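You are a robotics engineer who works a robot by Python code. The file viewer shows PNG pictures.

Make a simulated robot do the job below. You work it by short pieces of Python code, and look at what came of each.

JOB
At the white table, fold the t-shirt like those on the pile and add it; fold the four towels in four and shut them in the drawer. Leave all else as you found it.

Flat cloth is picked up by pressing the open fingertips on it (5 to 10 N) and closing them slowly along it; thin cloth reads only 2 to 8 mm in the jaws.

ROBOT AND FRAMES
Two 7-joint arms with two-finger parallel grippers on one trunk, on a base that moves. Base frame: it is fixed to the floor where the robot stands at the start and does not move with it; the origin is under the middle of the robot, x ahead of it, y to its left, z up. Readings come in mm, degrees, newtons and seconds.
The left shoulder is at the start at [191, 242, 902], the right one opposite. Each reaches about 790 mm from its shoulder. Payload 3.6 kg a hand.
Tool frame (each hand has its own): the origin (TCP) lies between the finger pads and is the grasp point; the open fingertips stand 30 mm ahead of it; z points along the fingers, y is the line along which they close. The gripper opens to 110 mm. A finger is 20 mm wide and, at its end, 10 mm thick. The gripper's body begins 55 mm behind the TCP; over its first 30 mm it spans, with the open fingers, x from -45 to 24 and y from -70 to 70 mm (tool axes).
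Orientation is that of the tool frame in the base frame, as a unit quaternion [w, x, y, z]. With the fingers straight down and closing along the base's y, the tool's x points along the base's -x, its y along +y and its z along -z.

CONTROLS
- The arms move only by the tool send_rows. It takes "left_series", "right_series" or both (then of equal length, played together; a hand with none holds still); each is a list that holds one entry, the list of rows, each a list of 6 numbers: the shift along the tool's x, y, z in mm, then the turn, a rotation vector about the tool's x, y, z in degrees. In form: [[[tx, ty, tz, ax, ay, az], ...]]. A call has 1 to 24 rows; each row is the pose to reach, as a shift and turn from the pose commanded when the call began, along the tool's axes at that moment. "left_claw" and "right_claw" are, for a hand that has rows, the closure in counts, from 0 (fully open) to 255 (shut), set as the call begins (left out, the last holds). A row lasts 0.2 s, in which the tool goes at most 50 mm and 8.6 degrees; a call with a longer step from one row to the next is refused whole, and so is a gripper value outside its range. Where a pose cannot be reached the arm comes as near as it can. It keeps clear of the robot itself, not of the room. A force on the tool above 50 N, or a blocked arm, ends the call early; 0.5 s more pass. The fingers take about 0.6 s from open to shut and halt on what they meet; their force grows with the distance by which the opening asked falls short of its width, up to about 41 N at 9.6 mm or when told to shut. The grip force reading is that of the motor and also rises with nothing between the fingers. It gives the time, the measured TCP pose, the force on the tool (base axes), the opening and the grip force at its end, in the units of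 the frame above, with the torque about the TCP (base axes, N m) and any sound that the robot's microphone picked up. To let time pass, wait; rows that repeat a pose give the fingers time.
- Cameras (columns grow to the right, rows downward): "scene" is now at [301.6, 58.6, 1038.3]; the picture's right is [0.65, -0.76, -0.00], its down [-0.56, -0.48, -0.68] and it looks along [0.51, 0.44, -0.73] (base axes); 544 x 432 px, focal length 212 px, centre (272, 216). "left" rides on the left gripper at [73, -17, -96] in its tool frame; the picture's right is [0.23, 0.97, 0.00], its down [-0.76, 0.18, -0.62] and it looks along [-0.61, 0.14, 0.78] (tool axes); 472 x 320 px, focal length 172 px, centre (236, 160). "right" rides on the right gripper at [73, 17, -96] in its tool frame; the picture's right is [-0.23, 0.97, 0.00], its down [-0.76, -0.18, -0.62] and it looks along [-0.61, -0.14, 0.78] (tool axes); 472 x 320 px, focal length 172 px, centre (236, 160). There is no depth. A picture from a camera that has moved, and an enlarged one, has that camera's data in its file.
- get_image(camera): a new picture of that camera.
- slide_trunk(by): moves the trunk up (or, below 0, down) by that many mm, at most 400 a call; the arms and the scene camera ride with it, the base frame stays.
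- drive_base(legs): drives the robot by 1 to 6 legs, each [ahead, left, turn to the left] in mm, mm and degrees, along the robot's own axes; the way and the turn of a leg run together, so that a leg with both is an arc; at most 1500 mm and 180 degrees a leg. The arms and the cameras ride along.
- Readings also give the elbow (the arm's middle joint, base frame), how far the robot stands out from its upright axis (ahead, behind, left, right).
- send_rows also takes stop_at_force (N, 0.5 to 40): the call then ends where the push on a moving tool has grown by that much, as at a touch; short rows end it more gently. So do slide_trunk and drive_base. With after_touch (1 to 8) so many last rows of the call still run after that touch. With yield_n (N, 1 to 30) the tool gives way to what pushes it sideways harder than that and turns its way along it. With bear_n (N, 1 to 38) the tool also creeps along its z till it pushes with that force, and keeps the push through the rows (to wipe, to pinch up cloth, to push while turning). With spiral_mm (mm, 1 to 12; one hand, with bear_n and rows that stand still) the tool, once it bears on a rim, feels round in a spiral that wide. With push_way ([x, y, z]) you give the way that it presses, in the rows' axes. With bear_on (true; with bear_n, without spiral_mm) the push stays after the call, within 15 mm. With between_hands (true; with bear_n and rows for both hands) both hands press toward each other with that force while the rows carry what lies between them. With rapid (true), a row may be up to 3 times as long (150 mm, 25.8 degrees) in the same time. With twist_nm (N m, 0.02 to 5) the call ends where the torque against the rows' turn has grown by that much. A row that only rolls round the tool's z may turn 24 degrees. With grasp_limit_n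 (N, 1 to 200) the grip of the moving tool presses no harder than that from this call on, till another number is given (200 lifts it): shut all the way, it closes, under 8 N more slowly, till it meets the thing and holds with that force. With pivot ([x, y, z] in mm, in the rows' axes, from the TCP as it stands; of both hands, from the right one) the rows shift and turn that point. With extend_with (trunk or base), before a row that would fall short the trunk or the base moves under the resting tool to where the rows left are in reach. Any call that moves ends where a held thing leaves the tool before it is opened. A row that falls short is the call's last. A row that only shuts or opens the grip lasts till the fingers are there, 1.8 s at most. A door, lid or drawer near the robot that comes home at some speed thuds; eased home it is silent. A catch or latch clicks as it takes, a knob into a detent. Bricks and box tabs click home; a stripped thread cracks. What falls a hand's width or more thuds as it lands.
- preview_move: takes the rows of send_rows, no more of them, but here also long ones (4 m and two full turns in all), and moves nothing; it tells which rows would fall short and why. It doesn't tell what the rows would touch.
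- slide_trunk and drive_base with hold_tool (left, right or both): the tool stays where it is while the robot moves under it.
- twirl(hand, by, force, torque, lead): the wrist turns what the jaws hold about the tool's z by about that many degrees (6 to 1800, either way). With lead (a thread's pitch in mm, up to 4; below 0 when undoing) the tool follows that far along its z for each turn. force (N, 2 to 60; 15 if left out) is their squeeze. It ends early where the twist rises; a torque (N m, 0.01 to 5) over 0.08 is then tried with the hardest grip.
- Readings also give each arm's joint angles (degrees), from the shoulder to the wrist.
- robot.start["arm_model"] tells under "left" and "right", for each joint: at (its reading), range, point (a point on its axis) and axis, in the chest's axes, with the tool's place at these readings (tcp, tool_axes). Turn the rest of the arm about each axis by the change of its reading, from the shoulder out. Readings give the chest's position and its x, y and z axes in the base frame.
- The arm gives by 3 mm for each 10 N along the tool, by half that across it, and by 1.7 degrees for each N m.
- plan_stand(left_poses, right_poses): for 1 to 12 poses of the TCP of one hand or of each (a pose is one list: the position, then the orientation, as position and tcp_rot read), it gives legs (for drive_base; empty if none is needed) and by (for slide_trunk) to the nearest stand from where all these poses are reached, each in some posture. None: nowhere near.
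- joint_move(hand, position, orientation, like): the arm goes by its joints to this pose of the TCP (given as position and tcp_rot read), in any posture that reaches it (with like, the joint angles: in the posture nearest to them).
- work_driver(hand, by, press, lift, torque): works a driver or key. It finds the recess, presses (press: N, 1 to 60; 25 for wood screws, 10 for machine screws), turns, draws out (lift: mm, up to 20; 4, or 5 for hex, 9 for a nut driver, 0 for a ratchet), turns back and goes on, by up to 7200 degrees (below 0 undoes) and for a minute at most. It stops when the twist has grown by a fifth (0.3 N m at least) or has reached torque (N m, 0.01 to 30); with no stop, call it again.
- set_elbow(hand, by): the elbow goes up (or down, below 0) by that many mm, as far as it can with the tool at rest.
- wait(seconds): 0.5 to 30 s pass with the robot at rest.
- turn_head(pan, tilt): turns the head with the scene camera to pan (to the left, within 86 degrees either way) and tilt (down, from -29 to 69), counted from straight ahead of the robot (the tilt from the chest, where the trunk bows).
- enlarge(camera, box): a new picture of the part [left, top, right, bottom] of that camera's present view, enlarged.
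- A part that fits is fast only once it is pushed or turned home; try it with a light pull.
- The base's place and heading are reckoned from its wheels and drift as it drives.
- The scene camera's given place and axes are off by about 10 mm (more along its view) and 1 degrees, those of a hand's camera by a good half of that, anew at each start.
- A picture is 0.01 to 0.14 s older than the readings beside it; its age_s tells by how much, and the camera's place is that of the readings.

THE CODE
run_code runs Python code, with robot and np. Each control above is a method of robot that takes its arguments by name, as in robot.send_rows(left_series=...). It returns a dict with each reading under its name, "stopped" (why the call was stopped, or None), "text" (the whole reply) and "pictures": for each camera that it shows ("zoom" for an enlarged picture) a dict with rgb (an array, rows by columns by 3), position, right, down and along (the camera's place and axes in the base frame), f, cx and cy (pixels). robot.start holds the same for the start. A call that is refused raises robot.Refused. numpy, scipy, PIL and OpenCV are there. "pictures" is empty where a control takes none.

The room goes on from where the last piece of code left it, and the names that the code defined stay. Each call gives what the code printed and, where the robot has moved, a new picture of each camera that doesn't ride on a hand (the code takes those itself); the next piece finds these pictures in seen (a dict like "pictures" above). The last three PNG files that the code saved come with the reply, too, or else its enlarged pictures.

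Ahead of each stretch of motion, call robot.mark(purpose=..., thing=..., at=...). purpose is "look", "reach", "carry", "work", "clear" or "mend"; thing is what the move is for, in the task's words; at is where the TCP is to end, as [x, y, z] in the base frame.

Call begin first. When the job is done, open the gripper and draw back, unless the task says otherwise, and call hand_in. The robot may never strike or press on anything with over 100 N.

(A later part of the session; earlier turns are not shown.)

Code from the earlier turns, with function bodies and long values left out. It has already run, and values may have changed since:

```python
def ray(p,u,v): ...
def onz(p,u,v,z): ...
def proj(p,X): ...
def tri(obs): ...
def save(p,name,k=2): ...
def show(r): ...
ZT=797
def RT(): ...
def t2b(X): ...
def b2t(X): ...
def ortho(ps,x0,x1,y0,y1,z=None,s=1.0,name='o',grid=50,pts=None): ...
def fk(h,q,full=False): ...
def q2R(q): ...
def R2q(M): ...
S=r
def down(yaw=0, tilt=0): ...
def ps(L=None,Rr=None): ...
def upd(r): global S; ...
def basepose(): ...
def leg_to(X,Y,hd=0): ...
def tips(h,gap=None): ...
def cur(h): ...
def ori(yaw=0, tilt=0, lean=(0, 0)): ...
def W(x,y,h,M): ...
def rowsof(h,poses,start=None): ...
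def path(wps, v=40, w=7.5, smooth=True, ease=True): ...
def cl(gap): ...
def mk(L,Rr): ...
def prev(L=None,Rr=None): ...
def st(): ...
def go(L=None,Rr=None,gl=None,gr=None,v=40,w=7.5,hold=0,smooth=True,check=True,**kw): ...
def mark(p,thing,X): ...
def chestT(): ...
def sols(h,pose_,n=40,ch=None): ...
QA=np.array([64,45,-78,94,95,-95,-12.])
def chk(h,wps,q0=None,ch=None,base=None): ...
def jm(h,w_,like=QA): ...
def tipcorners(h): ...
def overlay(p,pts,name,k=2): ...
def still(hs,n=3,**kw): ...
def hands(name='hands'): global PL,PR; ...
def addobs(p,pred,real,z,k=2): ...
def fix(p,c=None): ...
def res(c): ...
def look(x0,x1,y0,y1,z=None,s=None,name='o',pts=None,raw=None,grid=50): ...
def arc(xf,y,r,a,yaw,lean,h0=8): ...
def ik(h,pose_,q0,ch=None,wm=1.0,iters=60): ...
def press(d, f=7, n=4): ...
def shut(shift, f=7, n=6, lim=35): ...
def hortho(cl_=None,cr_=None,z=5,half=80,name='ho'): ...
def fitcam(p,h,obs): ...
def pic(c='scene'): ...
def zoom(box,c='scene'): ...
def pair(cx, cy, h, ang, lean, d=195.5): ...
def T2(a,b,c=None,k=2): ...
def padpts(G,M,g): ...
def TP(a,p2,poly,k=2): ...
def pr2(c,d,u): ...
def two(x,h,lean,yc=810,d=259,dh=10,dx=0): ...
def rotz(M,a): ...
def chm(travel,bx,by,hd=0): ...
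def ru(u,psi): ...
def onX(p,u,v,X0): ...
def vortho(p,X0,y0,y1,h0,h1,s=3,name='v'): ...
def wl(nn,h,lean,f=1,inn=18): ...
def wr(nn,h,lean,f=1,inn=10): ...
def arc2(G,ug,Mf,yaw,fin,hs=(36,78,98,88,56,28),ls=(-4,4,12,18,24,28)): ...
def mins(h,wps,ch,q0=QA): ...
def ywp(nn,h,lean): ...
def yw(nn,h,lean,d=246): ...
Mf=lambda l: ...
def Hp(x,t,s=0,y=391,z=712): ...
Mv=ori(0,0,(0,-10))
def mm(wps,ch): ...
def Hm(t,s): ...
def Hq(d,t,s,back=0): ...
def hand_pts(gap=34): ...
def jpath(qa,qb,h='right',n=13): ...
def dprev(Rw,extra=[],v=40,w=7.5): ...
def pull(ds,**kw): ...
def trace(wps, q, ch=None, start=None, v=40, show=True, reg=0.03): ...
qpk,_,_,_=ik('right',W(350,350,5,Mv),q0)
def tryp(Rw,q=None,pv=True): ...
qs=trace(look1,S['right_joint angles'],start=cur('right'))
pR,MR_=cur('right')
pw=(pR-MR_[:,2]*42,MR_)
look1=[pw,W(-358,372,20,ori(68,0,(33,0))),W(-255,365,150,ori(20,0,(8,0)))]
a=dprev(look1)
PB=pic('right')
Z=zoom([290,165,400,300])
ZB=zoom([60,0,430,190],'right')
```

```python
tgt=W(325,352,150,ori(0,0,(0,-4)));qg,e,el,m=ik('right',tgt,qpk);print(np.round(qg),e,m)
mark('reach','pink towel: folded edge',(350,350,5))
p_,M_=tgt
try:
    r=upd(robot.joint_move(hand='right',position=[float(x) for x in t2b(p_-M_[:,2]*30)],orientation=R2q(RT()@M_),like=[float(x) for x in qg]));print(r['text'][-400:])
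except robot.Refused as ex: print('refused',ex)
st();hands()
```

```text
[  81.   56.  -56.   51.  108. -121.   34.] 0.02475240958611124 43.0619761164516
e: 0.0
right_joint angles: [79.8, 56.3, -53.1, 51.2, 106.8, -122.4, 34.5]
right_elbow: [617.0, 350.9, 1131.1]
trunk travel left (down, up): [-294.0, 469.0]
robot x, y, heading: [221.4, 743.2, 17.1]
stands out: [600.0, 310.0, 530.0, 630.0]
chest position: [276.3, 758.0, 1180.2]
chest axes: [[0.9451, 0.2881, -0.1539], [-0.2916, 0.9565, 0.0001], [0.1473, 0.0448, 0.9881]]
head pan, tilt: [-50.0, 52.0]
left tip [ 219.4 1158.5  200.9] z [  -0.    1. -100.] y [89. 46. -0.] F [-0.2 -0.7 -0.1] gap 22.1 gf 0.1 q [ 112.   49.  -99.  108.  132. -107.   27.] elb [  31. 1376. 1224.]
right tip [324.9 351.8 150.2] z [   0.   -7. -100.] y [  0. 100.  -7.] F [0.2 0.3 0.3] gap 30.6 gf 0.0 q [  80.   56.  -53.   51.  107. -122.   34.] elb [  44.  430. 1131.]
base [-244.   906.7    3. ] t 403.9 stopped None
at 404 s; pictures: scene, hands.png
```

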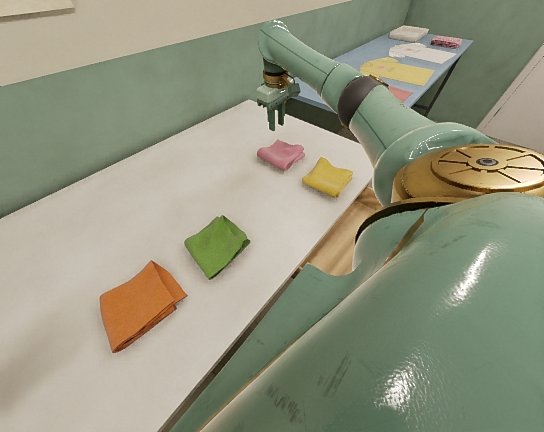

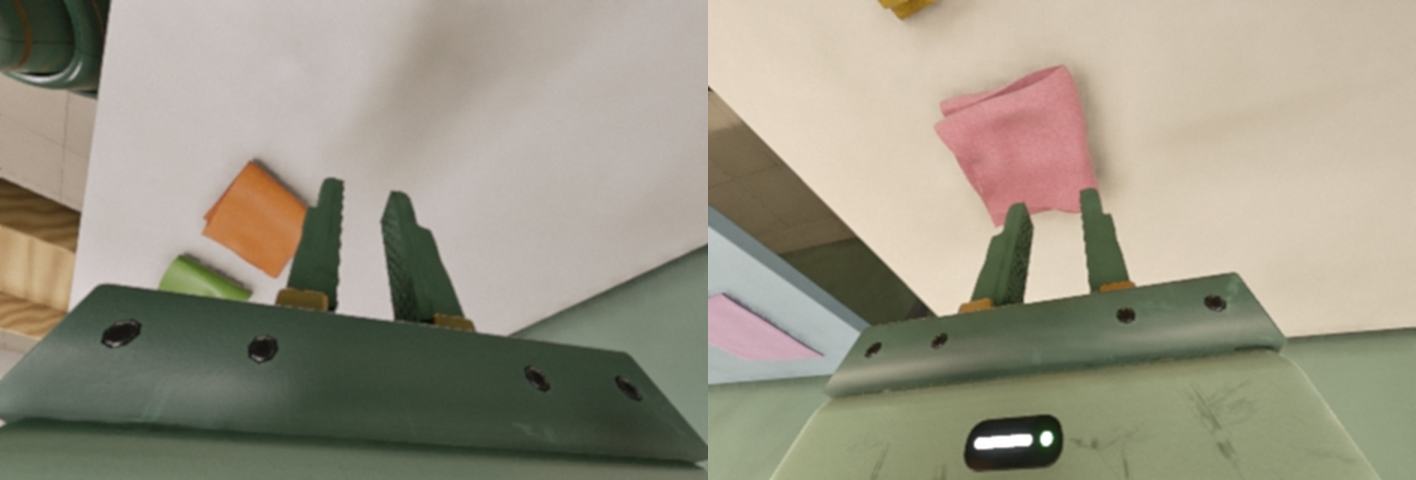

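```python
hortho(None,(350,310),z=14,half=110)
Z=zoom([250,132,315,178]);save(Z,'z',1.6)
DA=np.array([np.cos(np.radians(2.3)),np.sin(np.radians(2.3))]);DB=np.array([-DA[1],DA[0]]);D0=np.array([13.,392.]);FL=-124
def Dw(a,b,hf,lean=0,yaw=0,tx=0): return W(*(D0+DA*a+DB*b),FL+hf,rotz(ori(0,0,(tx,lean)),2.3+yaw))
Mp=ori(0,0,(0,-11))
carry=[W(350,345,8,Mp),W(348,325,70,ori(0,0,(0,-6))),W(335,290,150,ori(0)),W(200,245,185,ori(0)),Dw(-110,-168,295),Dw(-100,-168,200),Dw(-80,-168,135),Dw(-80,-140,105,-4),Dw(-80,-95,65,-10),Dw(-80,-62,25,-15)]
tryp(carry)
```

```text
[350. 345.   8.] m 22 e 0 [ 74.  41. -59.  24.  85. -91.  12.] elb [  89.  495. 1086.]
[348. 325.  70.] m 10 e 1 [ 84.  40. -56.  12.  88. -97.   4.] elb [ 104.  500. 1129.]
[335. 290. 150.] m 9 e 12 [  93.   44.  -46.   11.   86. -110.    2.] elb [  92.  476. 1172.]
[200. 245. 185.] m 0 e 35 [ 102.   53.  -43.    2.   85. -124.   -6.] elb [  57.  439. 1208.]
[-90. 220. 171.] m 0 e 109 [  87.   85.  -12.    2.   82. -145.  -25.] elb [-101.  359. 1198.]
[-80. 220.  76.] m 0 e 109 [  37.   77.   10.    2.   94. -125.  -38.] elb [ -86.  365. 1135.]
[-60. 221.  11.] m 0 e 99 [  34.   70.   11.    2.   89. -111.  -43.] elb [ -74.  375. 1099.]
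[-61. 249. -19.] m 0 e 111 [  31.   66.   13.    2.   85. -106.  -45.] elb [ -70.  383. 1078.]
[-63. 294. -59.] m 0 e 144 [ 30.  60.  14.   2.  78. -98. -45.] elb [ -62.  399. 1046.]
[-64. 327. -99.] m 0 e 162 [ 29.  53.  14.   2.  70. -88. -43.] elb [ -53.  420. 1015.]
right hand would fall short: row 3 (row 3: the arm is stretched; short by 77.0 mm and 5.0 degrees; another posture of the arm reaches the last pose; with extend_with the robot looks for a place from which the rows are in reach)
at 404 s; pictures: scene, ho.png, z.png
```

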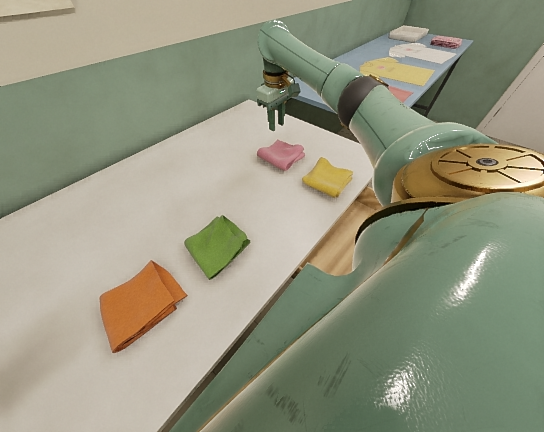

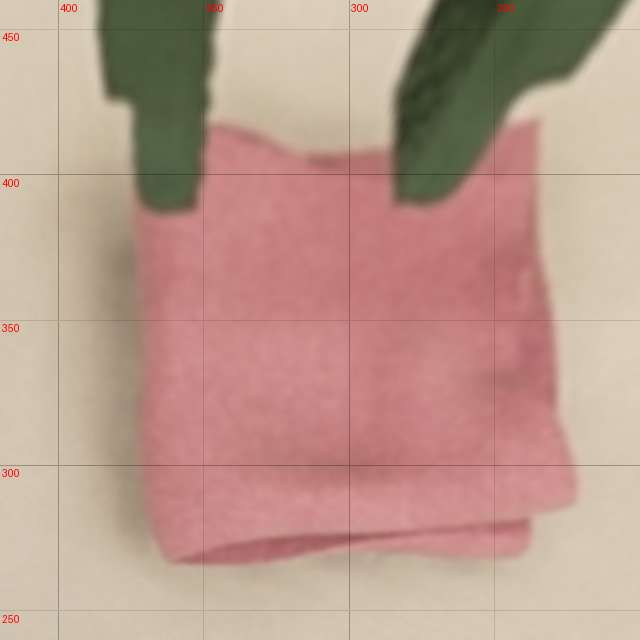

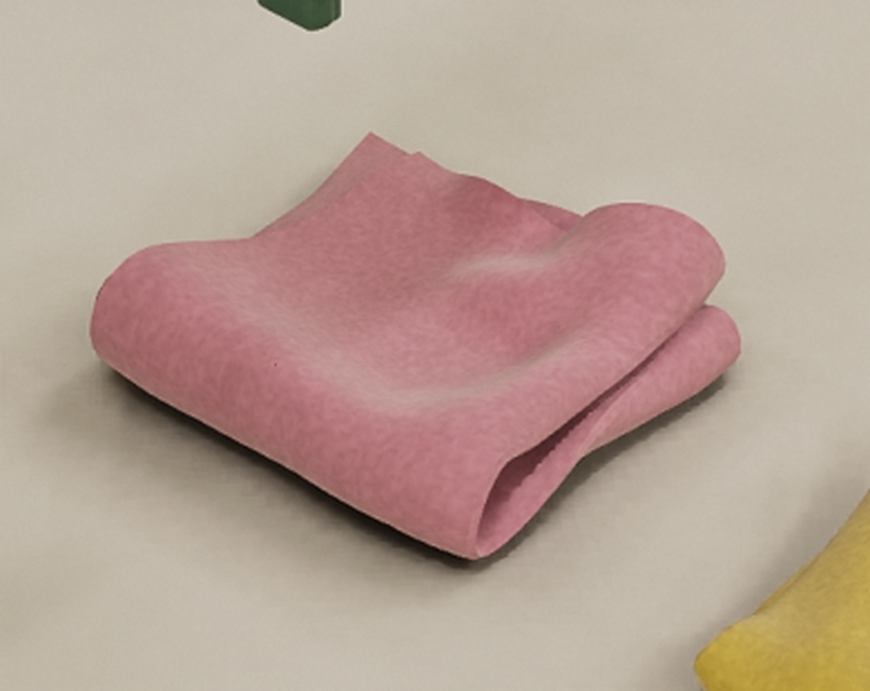

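```python
G=np.array([342,352.]);Mp=ori(0,0,(0,-11))
lift=[W(338,330,60,ori(0,0,(0,-9))),W(322,322,135,ori(0,0,(0,-4))),W(290,312,180,ori(0))]
carry=[W(150,255,185,ori(0)),Dw(-110,-165,300),Dw(-100,-165,200),Dw(-80,-165,135),Dw(-80,-140,105,-4),Dw(-80,-95,65,-10),Dw(-80,-62,25,-15)]
tryp([W(*G,10,Mp),W(G[0],G[1]-17,10,Mp)]+lift+carry)
go(None,[W(G[0]-3,G[1],70,Mp),W(*G,16,Mp)],gr=48,v=35)
p=pic('right');save(p,'r0')
press({'right':W(*G,12,Mp)},7,3);print(cur('right')[0]-[0,0,ZT],S['right_wrist_force'])
p=pic('right');save(p,'r1')
shut({'right':(0,-16)},7,lim=30);st()
Z=zoom([245,120,320,180]);save(Z,'z',1.6)
```

```text
[342. 352.  10.] m 34 e 0 [ 71.  46. -58.  36.  87. -94.  20.] elb [  69.  472. 1079.]
[342. 335.  10.] m 26 e 0 [ 73.  43. -58.  28.  86. -92.  13.] elb [  79.  482. 1084.]
[338. 330.  60.] m 29 e 0 [  75.   49.  -56.   36.   91. -102.   19.] elb [  66.  459. 1102.]
[322. 322. 135.] m 37 e 0 [  81.   55.  -53.   42.  102. -117.   24.] elb [  51.  436. 1132.]
[290. 312. 180.] m 36 e 0 [  83.   62.  -53.   49.  114. -128.   31.] elb [  23.  411. 1148.]
[150. 255. 185.] m 36 e 0 [  69.   92.  -57.   74.  128. -115.   23.] elb [-121.  356. 1184.]
[-90. 223. 176.] m 17 e 0 [ 81. 130. -85.  95. 130. -96.  -6.] elb [-313.  402. 1236.]
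[-80. 223.  76.] m 17 e 0 [  89.  125. -103.   92.  118.  -81.  -10.] elb [-295.  387. 1196.]
[-60. 224.  11.] m 24 e 0 [  94.  117. -117.   87.  114.  -69.  -13.] elb [-261.  372. 1175.]
[-61. 249. -19.] m 25 e 0 [  92.  117. -122.   94.  101.  -59.   -5.] elb [-263.  372. 1176.]
[-63. 294. -59.] m 16 e 0 [  90.  114. -131.  105.   76.  -48.   19.] elb [-249.  368. 1175.]
[-64. 327. -99.] m 3 e 0 [  90.  105. -144.  108.   51.  -45.   49.] elb [-206.  358. 1163.]
every row is in reach
[341.7 351.5   7.4] [0.3, 1.5, 4.6]
left tip [ 218.9 1158.7  201. ] z [  -0.    1. -100.] y [89. 46. -0.] F [-0.2 -0.3 -0.3] gap 22.1 gf 0.1 q [ 112.   49.  -99.  108.  132. -107.   27.] elb [  31. 1376. 1224.]
right tip [342.3 334.5   9.8] z [  0. -20. -98.] y [  1.  98. -20.] F [ 0.5 -1.5  8.3] gap 13.1 gf 23.8 q [ 72.  44. -55.  29.  83. -92.  14.] elb [  78.  481. 1082.]
base [-244.   906.7    2.9] t 408.4 stopped None
at 408 s; pictures: scene, r0.png, r1.png, z.png
```

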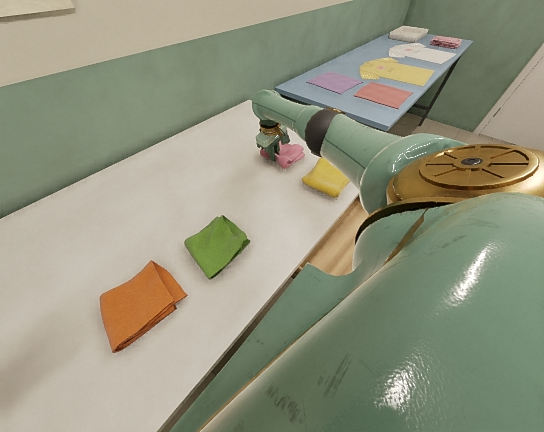

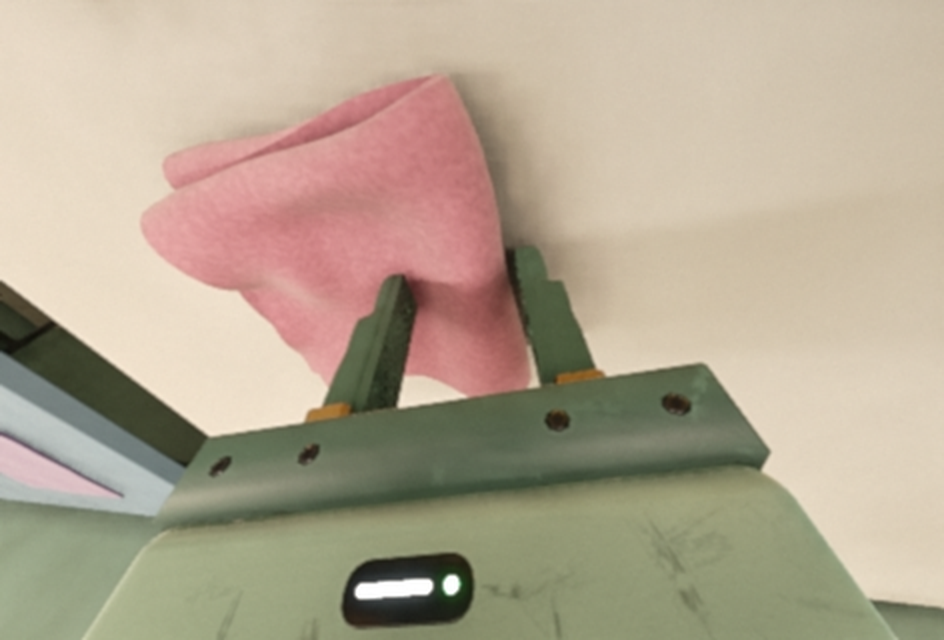

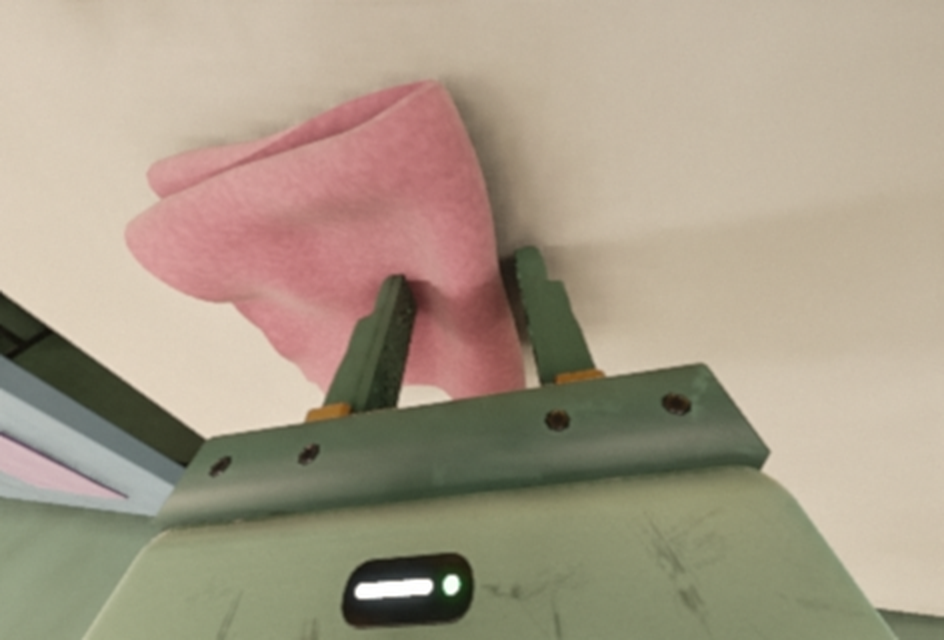

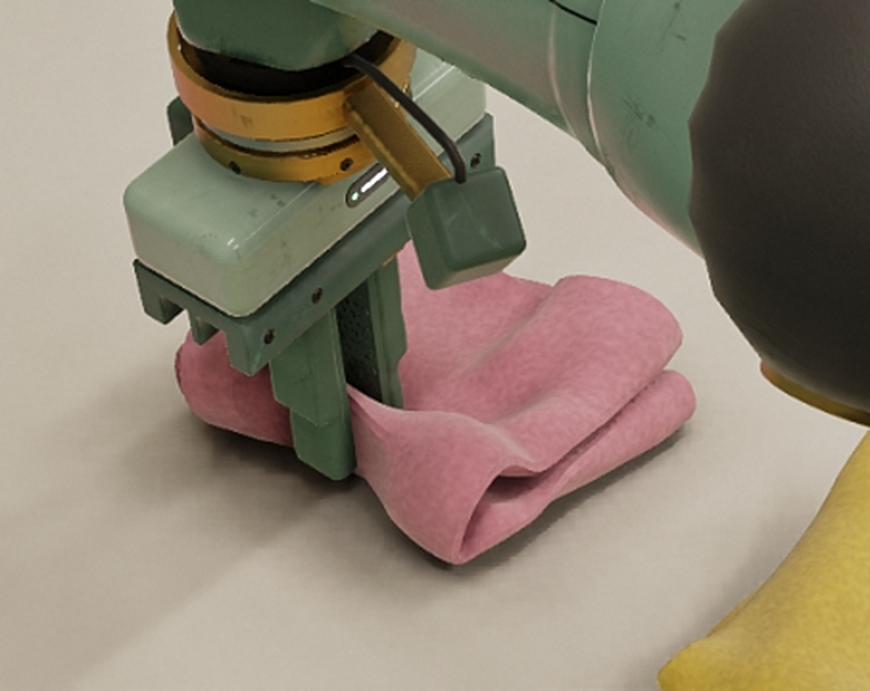

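```python
mark('carry','pink towel to the drawer',Dw(-80,-62,25)[0]-[0,0,ZT])
go(None,lift,v=28);st()
Z=zoom([225,85,335,185]);save(Z,'z',2);ZS=Z
PR=pic('right');save(PR,'r')
```

```text
left tip [ 219.5 1158.6  200.9] z [  -0.    1. -100.] y [89. 46. -0.] F [ 0.  -0.6  0. ] gap 22.1 gf 0.2 q [ 112.   49.  -99.  108.  132. -107.   27.] elb [  31. 1376. 1224.]
right tip [290.2 310.2 176.6] z [  -0.    1. -100.] y [ -0. 100.   1.] F [ 0.3  0.2 -0.1] gap 12.0 gf 24.3 q [  80.   60.  -45.   47.  111. -130.   30.] elb [  27.  416. 1140.]
base [-244.   906.7    3. ] t 410.5 stopped None
at 411 s; pictures: scene, z.png, r.png
```

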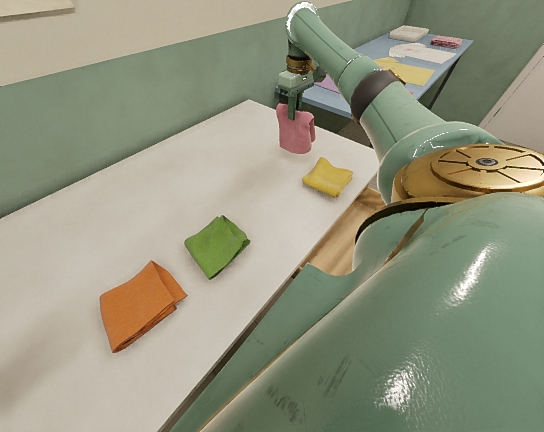

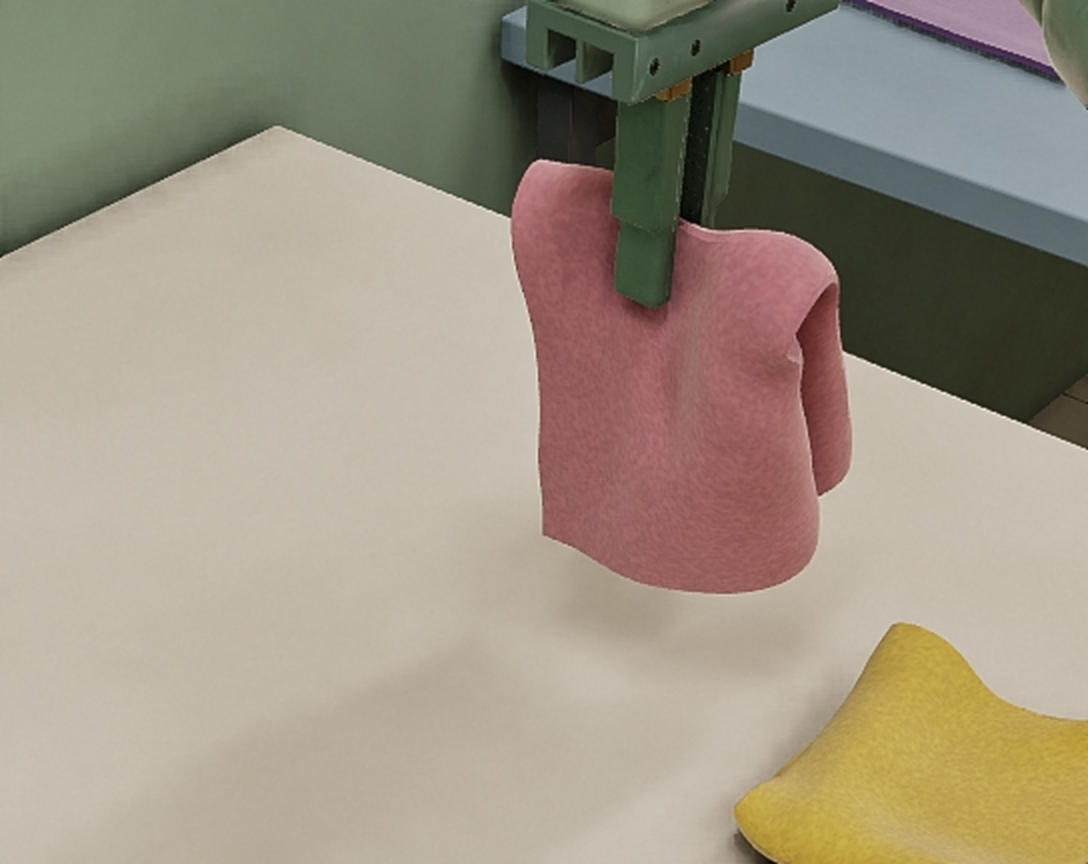

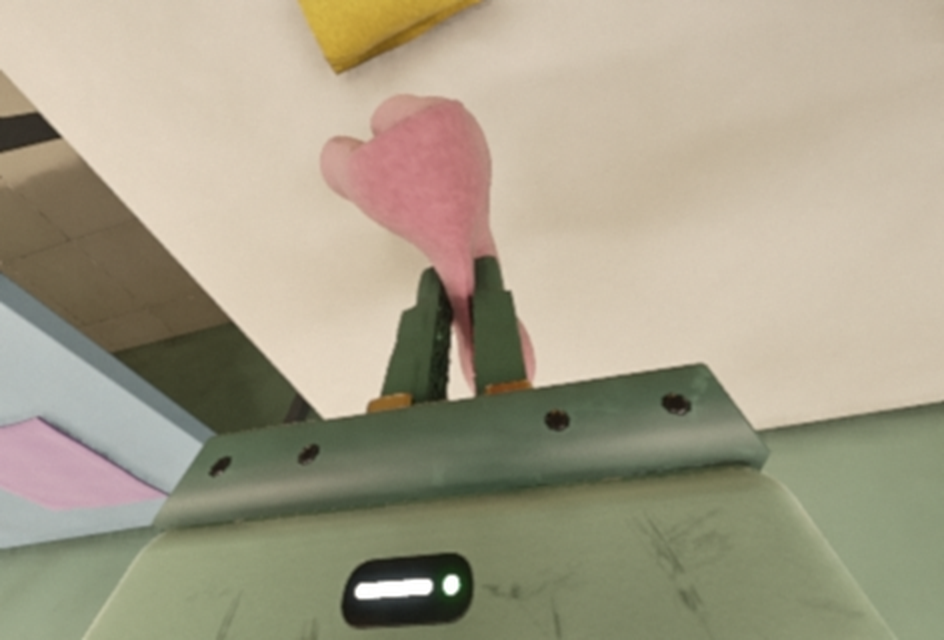

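```python
tp=cur('right')[0]-[0,0,ZT]
print('upper tube',T2((ZS,848,470),(PR,330,150))[0]-tp)
print('lower tube',T2((ZS,815,545),(PR,390,105))[0]-tp)
print('top near',T2((ZS,825,270),(PR,455,102))[0]-tp)
def onY(p,u,v,Y0):
    o=b2t(p['position']);d=RT().T@ray(p,u/2,v/2);t=(Y0-o[1])/d[1];return o+d*t-[0,0,ZT]
for uv in[(545,535),(720,592),(515,200),(540,162),(660,305)]: print(uv,onY(ZS,*uv,tp[1]+8)-tp)
```

```text
upper tube [-51.5 -66.7 -85.3]
lower tube [-64.3 -27.5 -95.4]
top near [-71.9  14.1  36.3]
(545, 535) [  48.    8. -125.]
(720, 592) [ -45.8    8.  -108.2]
(515, 200) [69.1  8.  11.5]
(540, 162) [57.1  8.  29.2]
(660, 305) [-3.4  8.  -3.4]
at 411 s; pictures: none, as the robot has not moved
```

```python
c1=[W(150,268,185,ori(0)),Dw(-40,-142,305),Dw(-100,-140,265),Dw(-97,-140,195),Dw(-78,-138,140)]
c2=[Dw(-76,-132,124,-1),Dw(-75,-110,106,-5),Dw(-75,-72,72,-10),Dw(-75,-45,42,-12),Dw(-75,-36,22,-12)]
trace(c1+c2,S['right_joint angles'],start=cur('right'))
a=dprev(c1,c2,v=45);assert 'every row' in a['text']
go(None,c1,v=36);st()
PR=pic('right');save(PR,'r');Z=zoom([290,165,400,300]);save(Z,'z',1.5)
prev(None,c2);
```

```text
[150. 268. 185.] m 33 e 0 [  62.   93.  -51.   78.  129. -113.   25.] elb [-126.  355. 1189.]
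[-21. 249. 181.] m 23 e 0 [ 71. 124. -77.  97. 131. -93.   2.] elb [-271.  385. 1252.]
[-81. 248. 141.] m 17 e 0 [ 78. 130. -90. 101. 125. -86.  -5.] elb [-312.  403. 1241.]
[-78. 248.  71.] m 18 e 0 [  83.  126. -103.   99.  117.  -75.   -8.] elb [-297.  390. 1214.]
[-59. 251.  16.] m 24 e 0 [  86.  118. -113.   94.  112.  -65.   -8.] elb [-266.  374. 1194.]
[-58. 257.   0.] m 30 e 0 [  86.  117. -116.   95.  108.  -61.   -7.] elb [-260.  372. 1191.]
[-58. 279. -18.] m 28 e 0 [  84.  117. -119.  103.   95.  -54.    4.] elb [-259.  371. 1194.]
[-59. 317. -52.] m 20 e 0 [  83.  113. -127.  110.   72.  -49.   27.] elb [-242.  366. 1187.]
[-60. 344. -82.] m 13 e 0 [  82.  106. -134.  112.   57.  -46.   46.] elb [-210.  358. 1177.]
[ -60.  353. -102.] m 12 e 0 [  78.  100. -135.  111.   50.  -42.   55.] elb [-181.  355. 1170.]
every row is in reach
left tip [ 219.4 1158.4  201.1] z [  -0.    1. -100.] y [89. 46. -0.] F [-0.1 -0.1  0.1] gap 22.1 gf 0.0 q [ 112.   49.  -99.  108.  132. -107.   27.] elb [  31. 1376. 1224.]
right tip [-58.6 250.5  14.5] z [  -0.   -0. -100.] y [ -5. 100.  -0.] F [-0.   0.2 -0.1] gap 12.0 gf 24.4 q [  80.  117. -111.   94.  114.  -61.  -10.] elb [-257.  371. 1205.]
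base [-244.   906.7    2.9] t 415.4 stopped None
every row is in reach
at 416 s; pictures: scene, r.png, z.png
```

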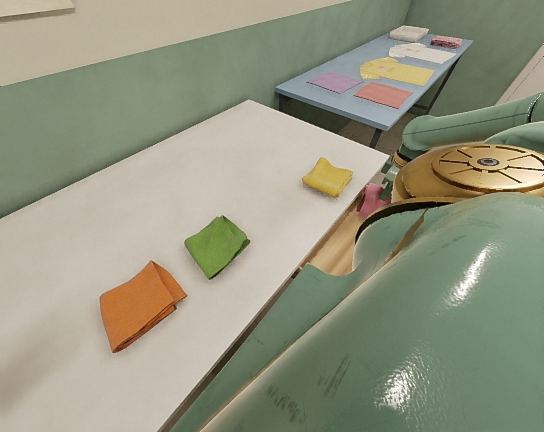

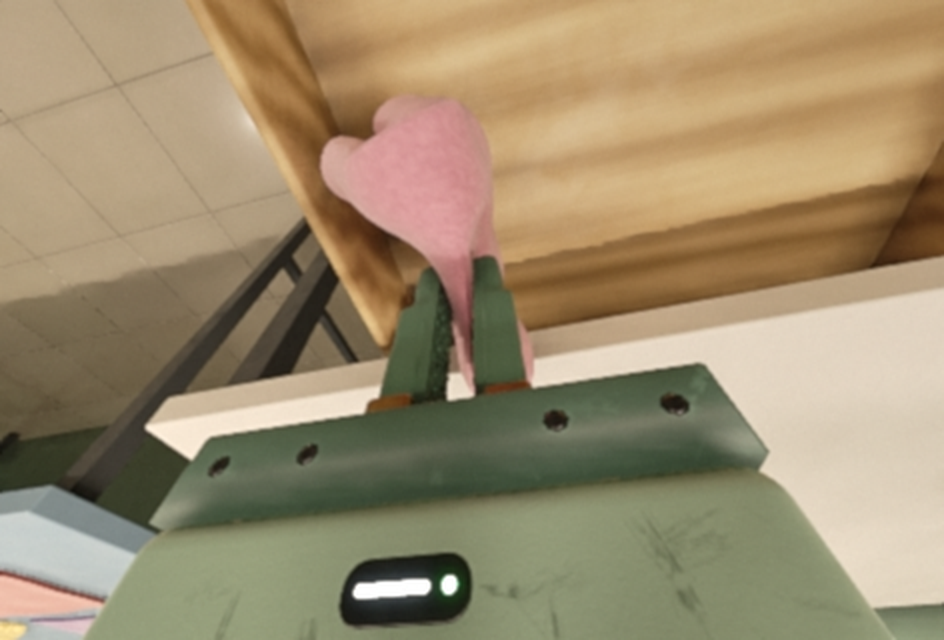

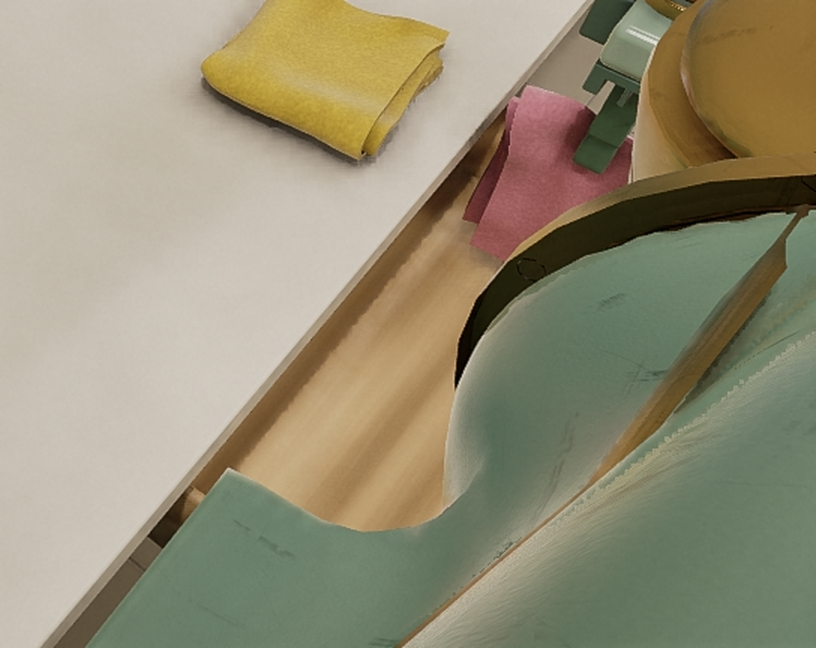

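```python
c2=[Dw(-73,-131,125,-1),Dw(-71,-108,107,-5),Dw(-70,-70,73,-10),Dw(-70,-43,43,-12),Dw(-70,-34,24,-12)]
go(None,c2,v=24);st()
PR=pic('right');save(PR,'r');Z=zoom([290,165,400,300]);save(Z,'z',1.5)
```

```text
left tip [ 219.4 1158.4  201. ] z [  -0.    1. -100.] y [89. 46. -0.] F [-0.1  0.  -0.1] gap 22.1 gf 0.0 q [ 112.   49.  -99.  108.  132. -107.   27.] elb [  31. 1376. 1224.]
right tip [-56.2 356.1 -98.9] z [  1. -20. -98.] y [ -4.  98. -20.] F [0.6 0.6 0.8] gap 12.2 gf 24.1 q [  73.  100. -131.  111.   50.  -41.   55.] elb [-178.  355. 1174.]
base [-244.   906.7    2.9] t 418.3 stopped None
at 418 s; pictures: scene, r.png, z.png
```

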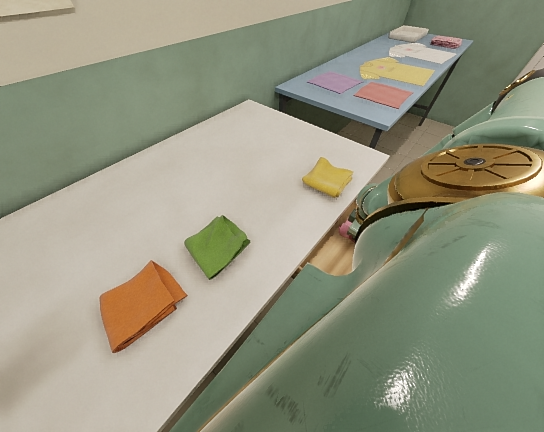

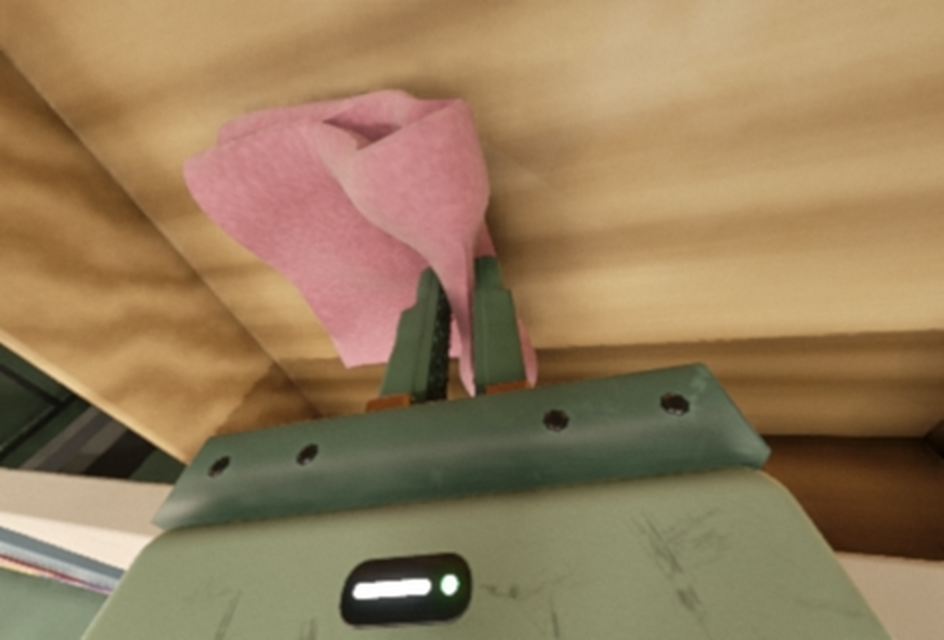

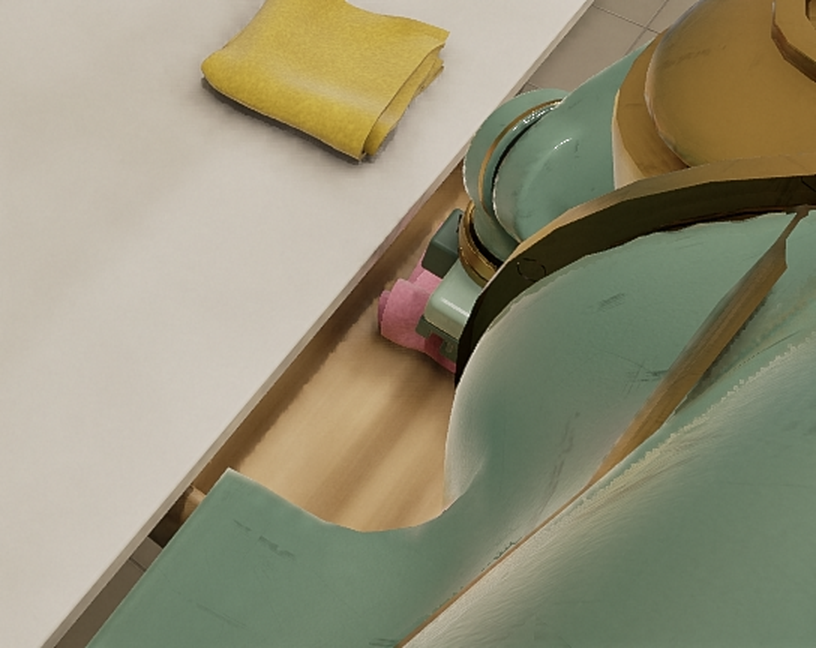

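```python
out=[Dw(-70,-19,30,-12),Dw(-72,-10,70,-9),Dw(-85,-35,170,-3)]
trace(out,S['right_joint angles'],start=cur('right'))
a=dprev(out,v=30);assert 'every row' in a['text']
mark('clear','pink towel',out[-1][0]-[0,0,ZT])
p0,M0=cur('right')
upd(robot.send_rows(right_series=[rowsof('right',[Dw(-70,-28,25,-12),Dw(-70,-19,27,-12)])],right_claw=cl(46)))
go(None,out[1:],v=32);st()
PR=pic('right');save(PR,'r');Z=zoom([290,165,400,300]);save(Z,'z',1.5)
hortho(None,(-70,300),z=FL+15,half=130)
```

```text
[-56. 370. -94.] m 18 e 0 [  72.  100. -129.  115.   49.  -45.   60.] elb [-177.  354. 1175.]
[-59. 379. -54.] m 22 e 0 [  67.  108. -119.  121.   59.  -47.   49.] elb [-209.  359. 1203.]
[-71. 354.  46.] m 20 e 0 [ 60. 126. -99. 124.  95. -51.  15.] elb [-269.  391. 1272.]
every row is in reach
left tip [ 219.4 1158.4  201. ] z [  -0.    1. -100.] y [89. 46. -0.] F [ 0.1 -0.5 -0.1] gap 22.1 gf 0.0 q [ 112.   49.  -99.  108.  132. -107.   27.] elb [  31. 1376. 1224.]
right tip [-70.3 353.5  45.9] z [  -0.   -5. -100.] y [ -3. 100.  -5.] F [0.1 0.6 0.3] gap 46.0 gf 0.0 q [ 59. 125. -99. 124.  95. -51.  16.] elb [-266.  390. 1274.]
base [-244.   906.7    3. ] t 421.0 stopped None
at 421 s; pictures: scene, r.png, z.png, ho.png
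```

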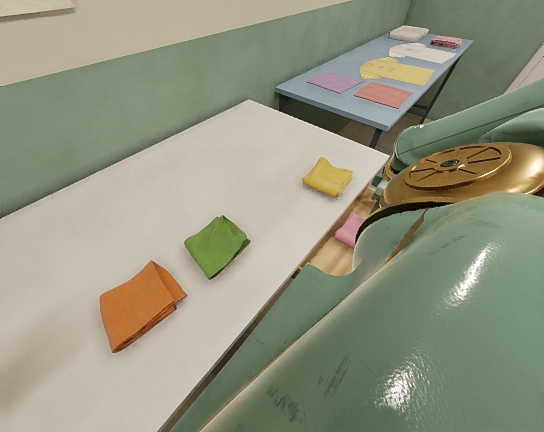

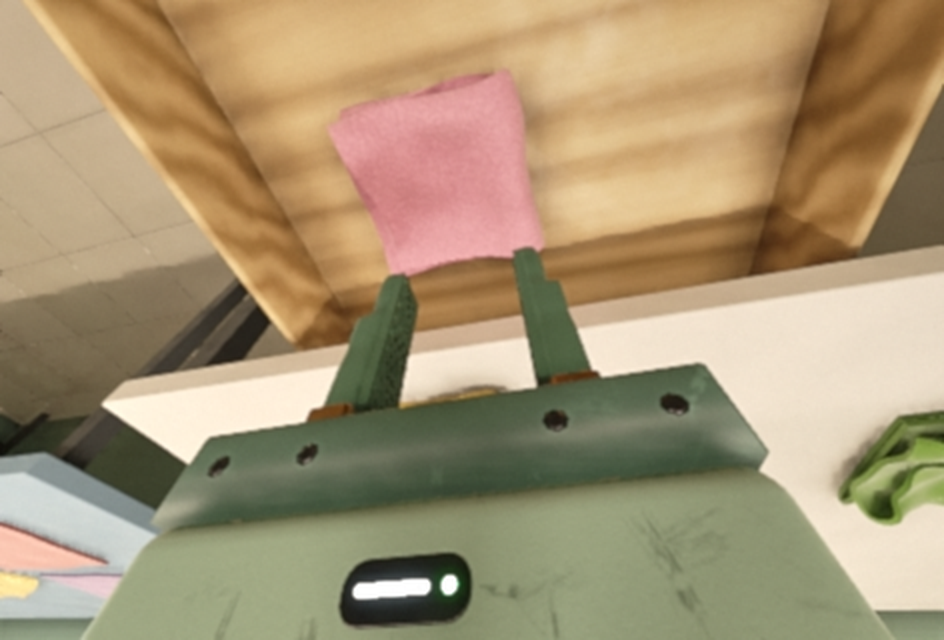

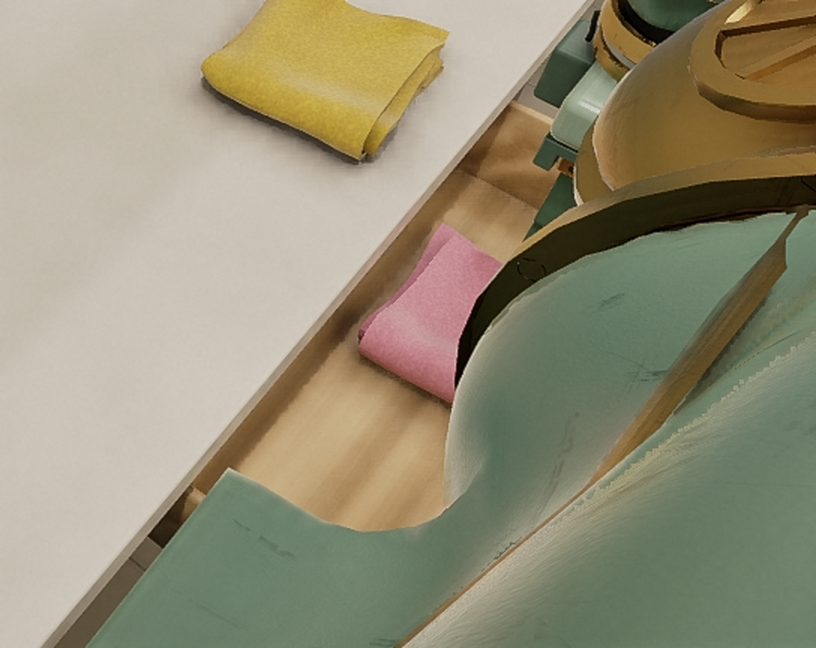

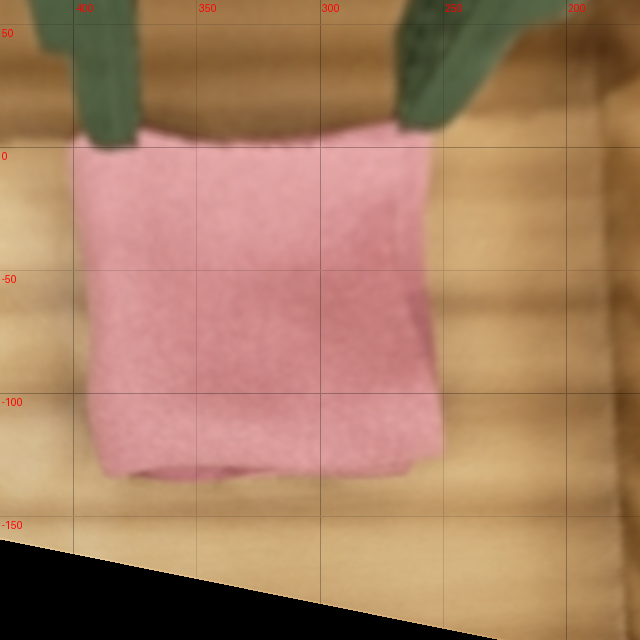

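```python
look(100,350,620,1080,z=ZT+14,name='o',raw='raw')
def slot(a,b): return [Dw(a-(25 if a>-100 else 0),b,290),Dw(a,b,135),Dw(a,b+28,107,-5),Dw(a,b+68,73,-10),Dw(a,b+103,24,-10)]
def tmin(wps,q,ch):
    import io,contextlib
    f=io.StringIO()
    with contextlib.redirect_stdout(f): qe=trace(wps,q,ch,start=None)
    L=f.getvalue().strip().split('\n');m=min(int(l.split(' m ')[1].split()[0]) for l in L);e=max(int(l.split(' e ')[1].split()[0]) for l in L)
    return m,e,np.round(qe)
for t_,b in[(292,(-380,880,-8)),(292,(-400,880,0)),(240,(-420,870,-8)),(240,(-400,860,-15))]:
    ch=chm(t_,*b);print(t_,b)
    qg_,e,_,m=ik('right',W(205,785,8,Mv),QA,ch);qy_,e2,_,m2=ik('right',W(130,345,8,Mv),qpk,ch);print('  picks',round(e),round(m),round(e2),round(m2))
    print('  BL',tmin([W(205,785,8,Mv),W(190,760,170,ori(0)),W(90,520,170,ori(0))]+slot(-70,45),qg_,ch))
    print('  FL',tmin([W(205,785,8,Mv),W(190,760,170,ori(0)),W(60,500,170,ori(0))]+slot(-217,45),qg_,ch))
    print('  FR',tmin([W(130,345,8,Mv),W(110,330,170,ori(0))]+slot(-217,-145),qy_,ch))
```

```text
292 (-380, 880, -8)
  picks 0 10 0 57
  BL (10, 0, array([ 57.,  56., -92., 113.,  73., -90.,  83.]))
  FL (0, 1, array([  59.,   68., -115.,  132.,   51.,  -84.,  100.]))
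  FR (31, 0, array([  62.,   89., -110.,  112.,   60.,  -51.,   50.]))
292 (-400, 880, 0)
  picks 0 24 0 61
  BL (16, 0, array([ 61.,  64., -98., 115.,  71., -82.,  86.]))
  FL (0, 1, array([  64.,   73., -125.,  133.,   46.,  -78.,  106.]))
  FR (24, 0, array([  69.,   96., -123.,  111.,   56.,  -45.,   53.]))
240 (-420, 870, -8)
  picks 5 2 0 54
  BL (1, 5, array([ 75.,  55., -99., 117.,  83., -94.,  88.]))
  FL (0, 7, array([  72.,   69., -116.,  140.,   63.,  -93.,  103.]))
  FR (24, 0, array([  79.,   94., -114.,  120.,   70.,  -64.,   49.]))
240 (-400, 860, -15)
  picks 22 2 0 55
  BL (0, 20, array([ 75.,  46., -99., 115.,  85., -99.,  90.]))
  FL (0, 20, array([  68.,   61., -110.,  139.,   67., -100.,  103.]))
  FR (23, 0, array([  75.,   86., -107.,  121.,   71.,  -70.,   52.]))
at 421 s; pictures: o.png, raw.png
```

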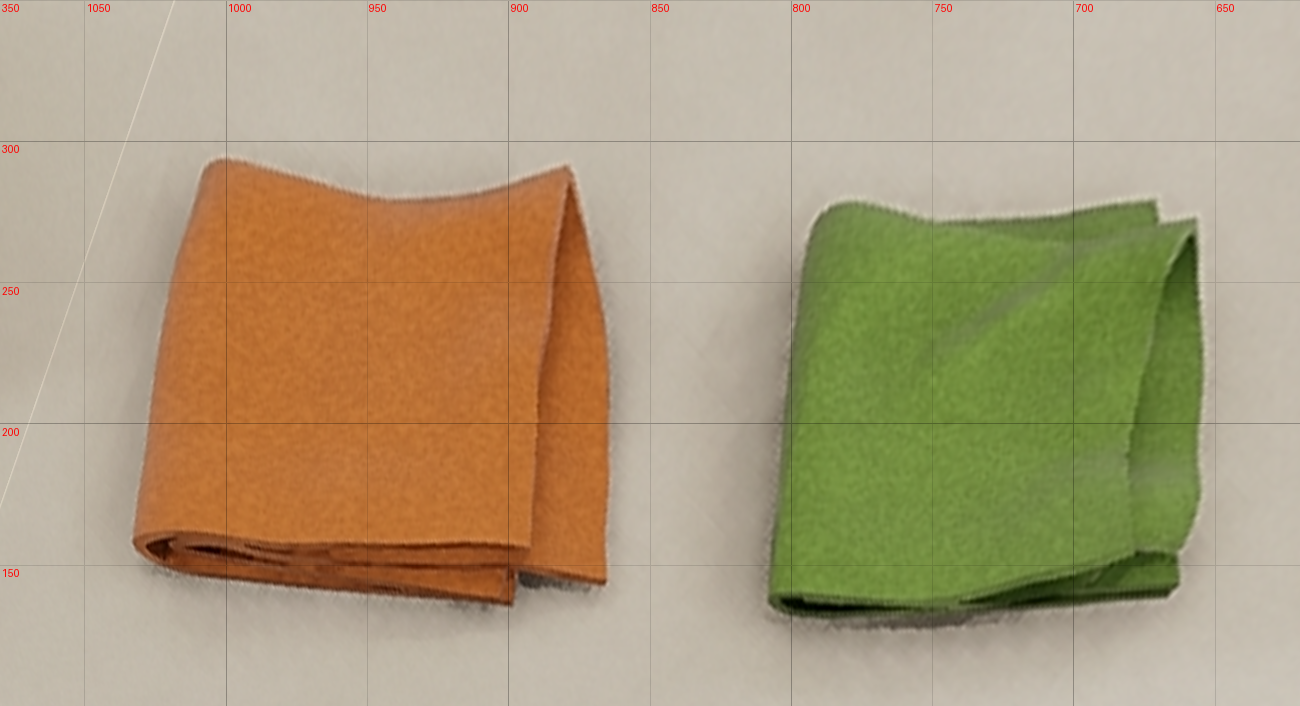

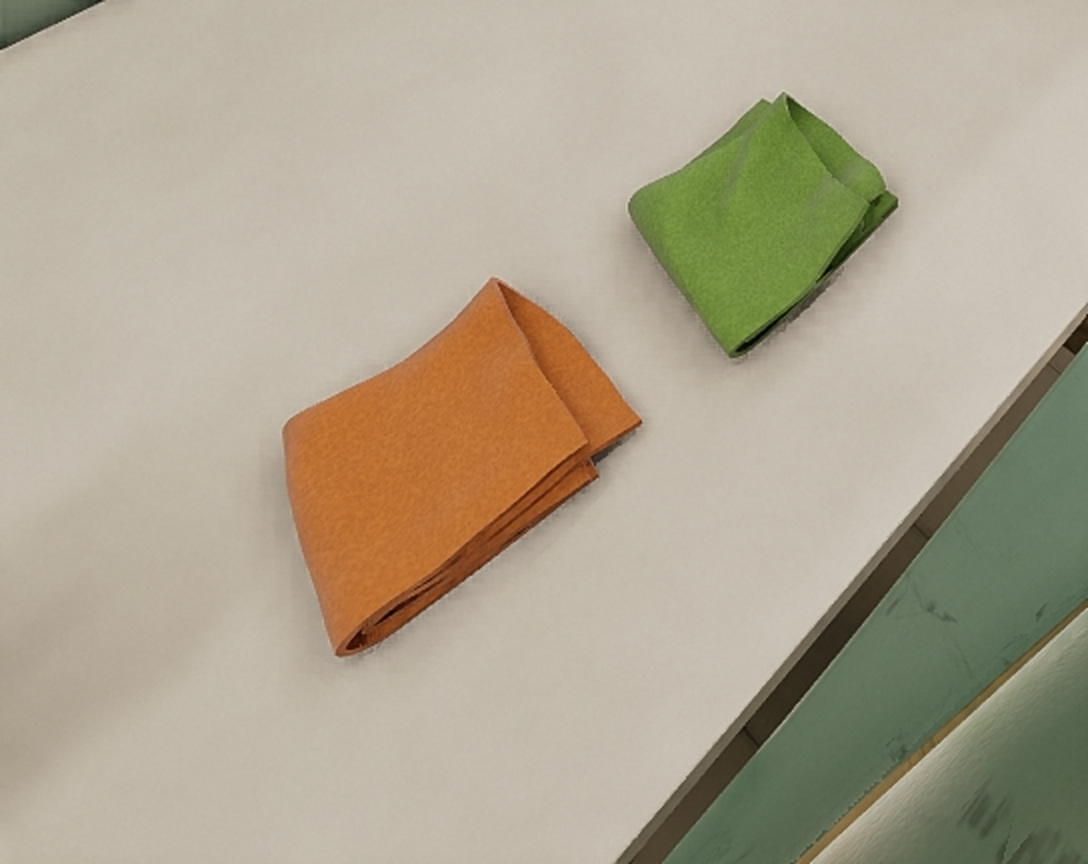

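```python
for b in[(-400,905,3),(-410,915,0)]:
    ch=chm(292,*b);qg_,e,_,m=ik('right',W(205,785,8,Mv),QA,ch);qy_,e2,_,m2=ik('right',W(130,345,8,Mv),qpk,ch);print(b,'picks',round(e),round(m),round(e2),round(m2))
    print('  BL',tmin([W(205,785,8,Mv),W(190,760,170,ori(0)),W(90,520,170,ori(0))]+slot(-70,45),qg_,ch))
    print('  FL',tmin([W(205,785,8,Mv),W(190,760,170,ori(0)),W(60,500,170,ori(0)),Dw(-150,20,280),Dw(-217,30,250)]+slot(-217,45)[1:],qg_,ch))
    print('  FR',tmin([W(130,345,8,Mv),W(110,330,170,ori(0))]+slot(-217,-145),qy_,ch))
ug=np.array([np.sin(np.radians(8)),np.cos(np.radians(8))]);E=np.array([220,1023.5]);G=E+ug*(5-22);Mp=rotz(ori(0,0,(0,-10)),-8)
Rw=[W(10,370,95,ori(0)),W(150,500,115,ori(0)),W(215,760,115,ori(-3,0,(0,-3))),W(G[0]-3,G[1]-35,85,Mp),W(*G,52,Mp)]
Lw=[W(215,1180,200,ori(-63)),W(195,1240,200,ori(-60)),W(170,1290,200,ori(-55)),W(160,1305,200,ori(-53)),W(158,1308,200,ori(-53))]
trace(Rw+[W(*G,5,Mp)],S['right_joint angles'],start=cur('right'))
a=prev(Lw+Lw[-1:],Rw+[W(*G,5,Mp)]);assert 'every row' in a['text']
mark('reach','orange towel: folded edge',(*G,5))
go(Lw,Rw,gr=44,v=46);st()
hortho(None,(220,970),z=12,half=100)
p=pic('right');overlay(p,padpts((*G,8),Mp,44),'ov')
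```

```text
(-400, 905, 3) picks 0 35 0 59
  BL (18, 0, array([  64.,   70., -105.,  115.,   69.,  -75.,   83.]))
  FL (4, 0, array([  68.,   80., -132.,  132.,   41.,  -71.,  103.]))
  FR (17, 0, array([  75.,  100., -130.,  107.,   59.,  -39.,   45.]))
(-410, 915, 0) picks 0 28 0 48
  BL (23, 0, array([ 60.,  67., -97., 111.,  72., -78.,  78.]))
  FL (8, 0, array([  65.,   79., -124.,  130.,   46.,  -71.,   96.]))
  FR (28, 0, array([  63.,   95., -116.,  105.,   64.,  -40.,   42.]))
[ 10. 370.  95.] m 20 e 0 [ 57. 120. -79. 121. 112. -67.  23.] elb [-234.  377. 1268.]
[150. 500. 115.] m 20 e 0 [  57.   87.  -56.  120.  116. -102.   67.] elb [-101.  359. 1163.]
[215. 760. 115.] m 21 e 0 [  81.   39.  -77.  111.  120. -124.  119.] elb [ 103.  506. 1103.]
[215. 972.  85.] m 19 e 0 [  88.   -4.  -90.   74.  120. -120.  130.] elb [ 145.  731. 1117.]
[ 218. 1007.   52.] m 11 e 0 [  84.  -12.  -91.   61.  114. -117.  123.] elb [ 128.  773. 1098.]
[ 218. 1007.    5.] m 10 e 0 [  78.  -13.  -92.   56.  106. -111.  118.] elb [ 116.  781. 1072.]
every row is in reach
left tip [ 157.1 1308.3  200.6] z [  -1.   -0. -100.] y [80. 60. -1.] F [-0.1 -0.6 -0.2] gap 22.1 gf 0.0 q [ 113.   76.  -99.  114.  133. -114.   20.] elb [ -94. 1450. 1200.]
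right tip [ 216.1 1006.9   52.6] z [ -2. -17. -98.] y [ 14.  98. -18.] F [0.7 0.1 0.5] gap 43.0 gf 0.1 q [  78.  -12.  -82.   62.  109. -126.  127.] elb [ 119.  774. 1074.]
base [-244.   906.7    3. ] t 426.2 stopped None
at 426 s; pictures: scene, ho.png, ov.png
```

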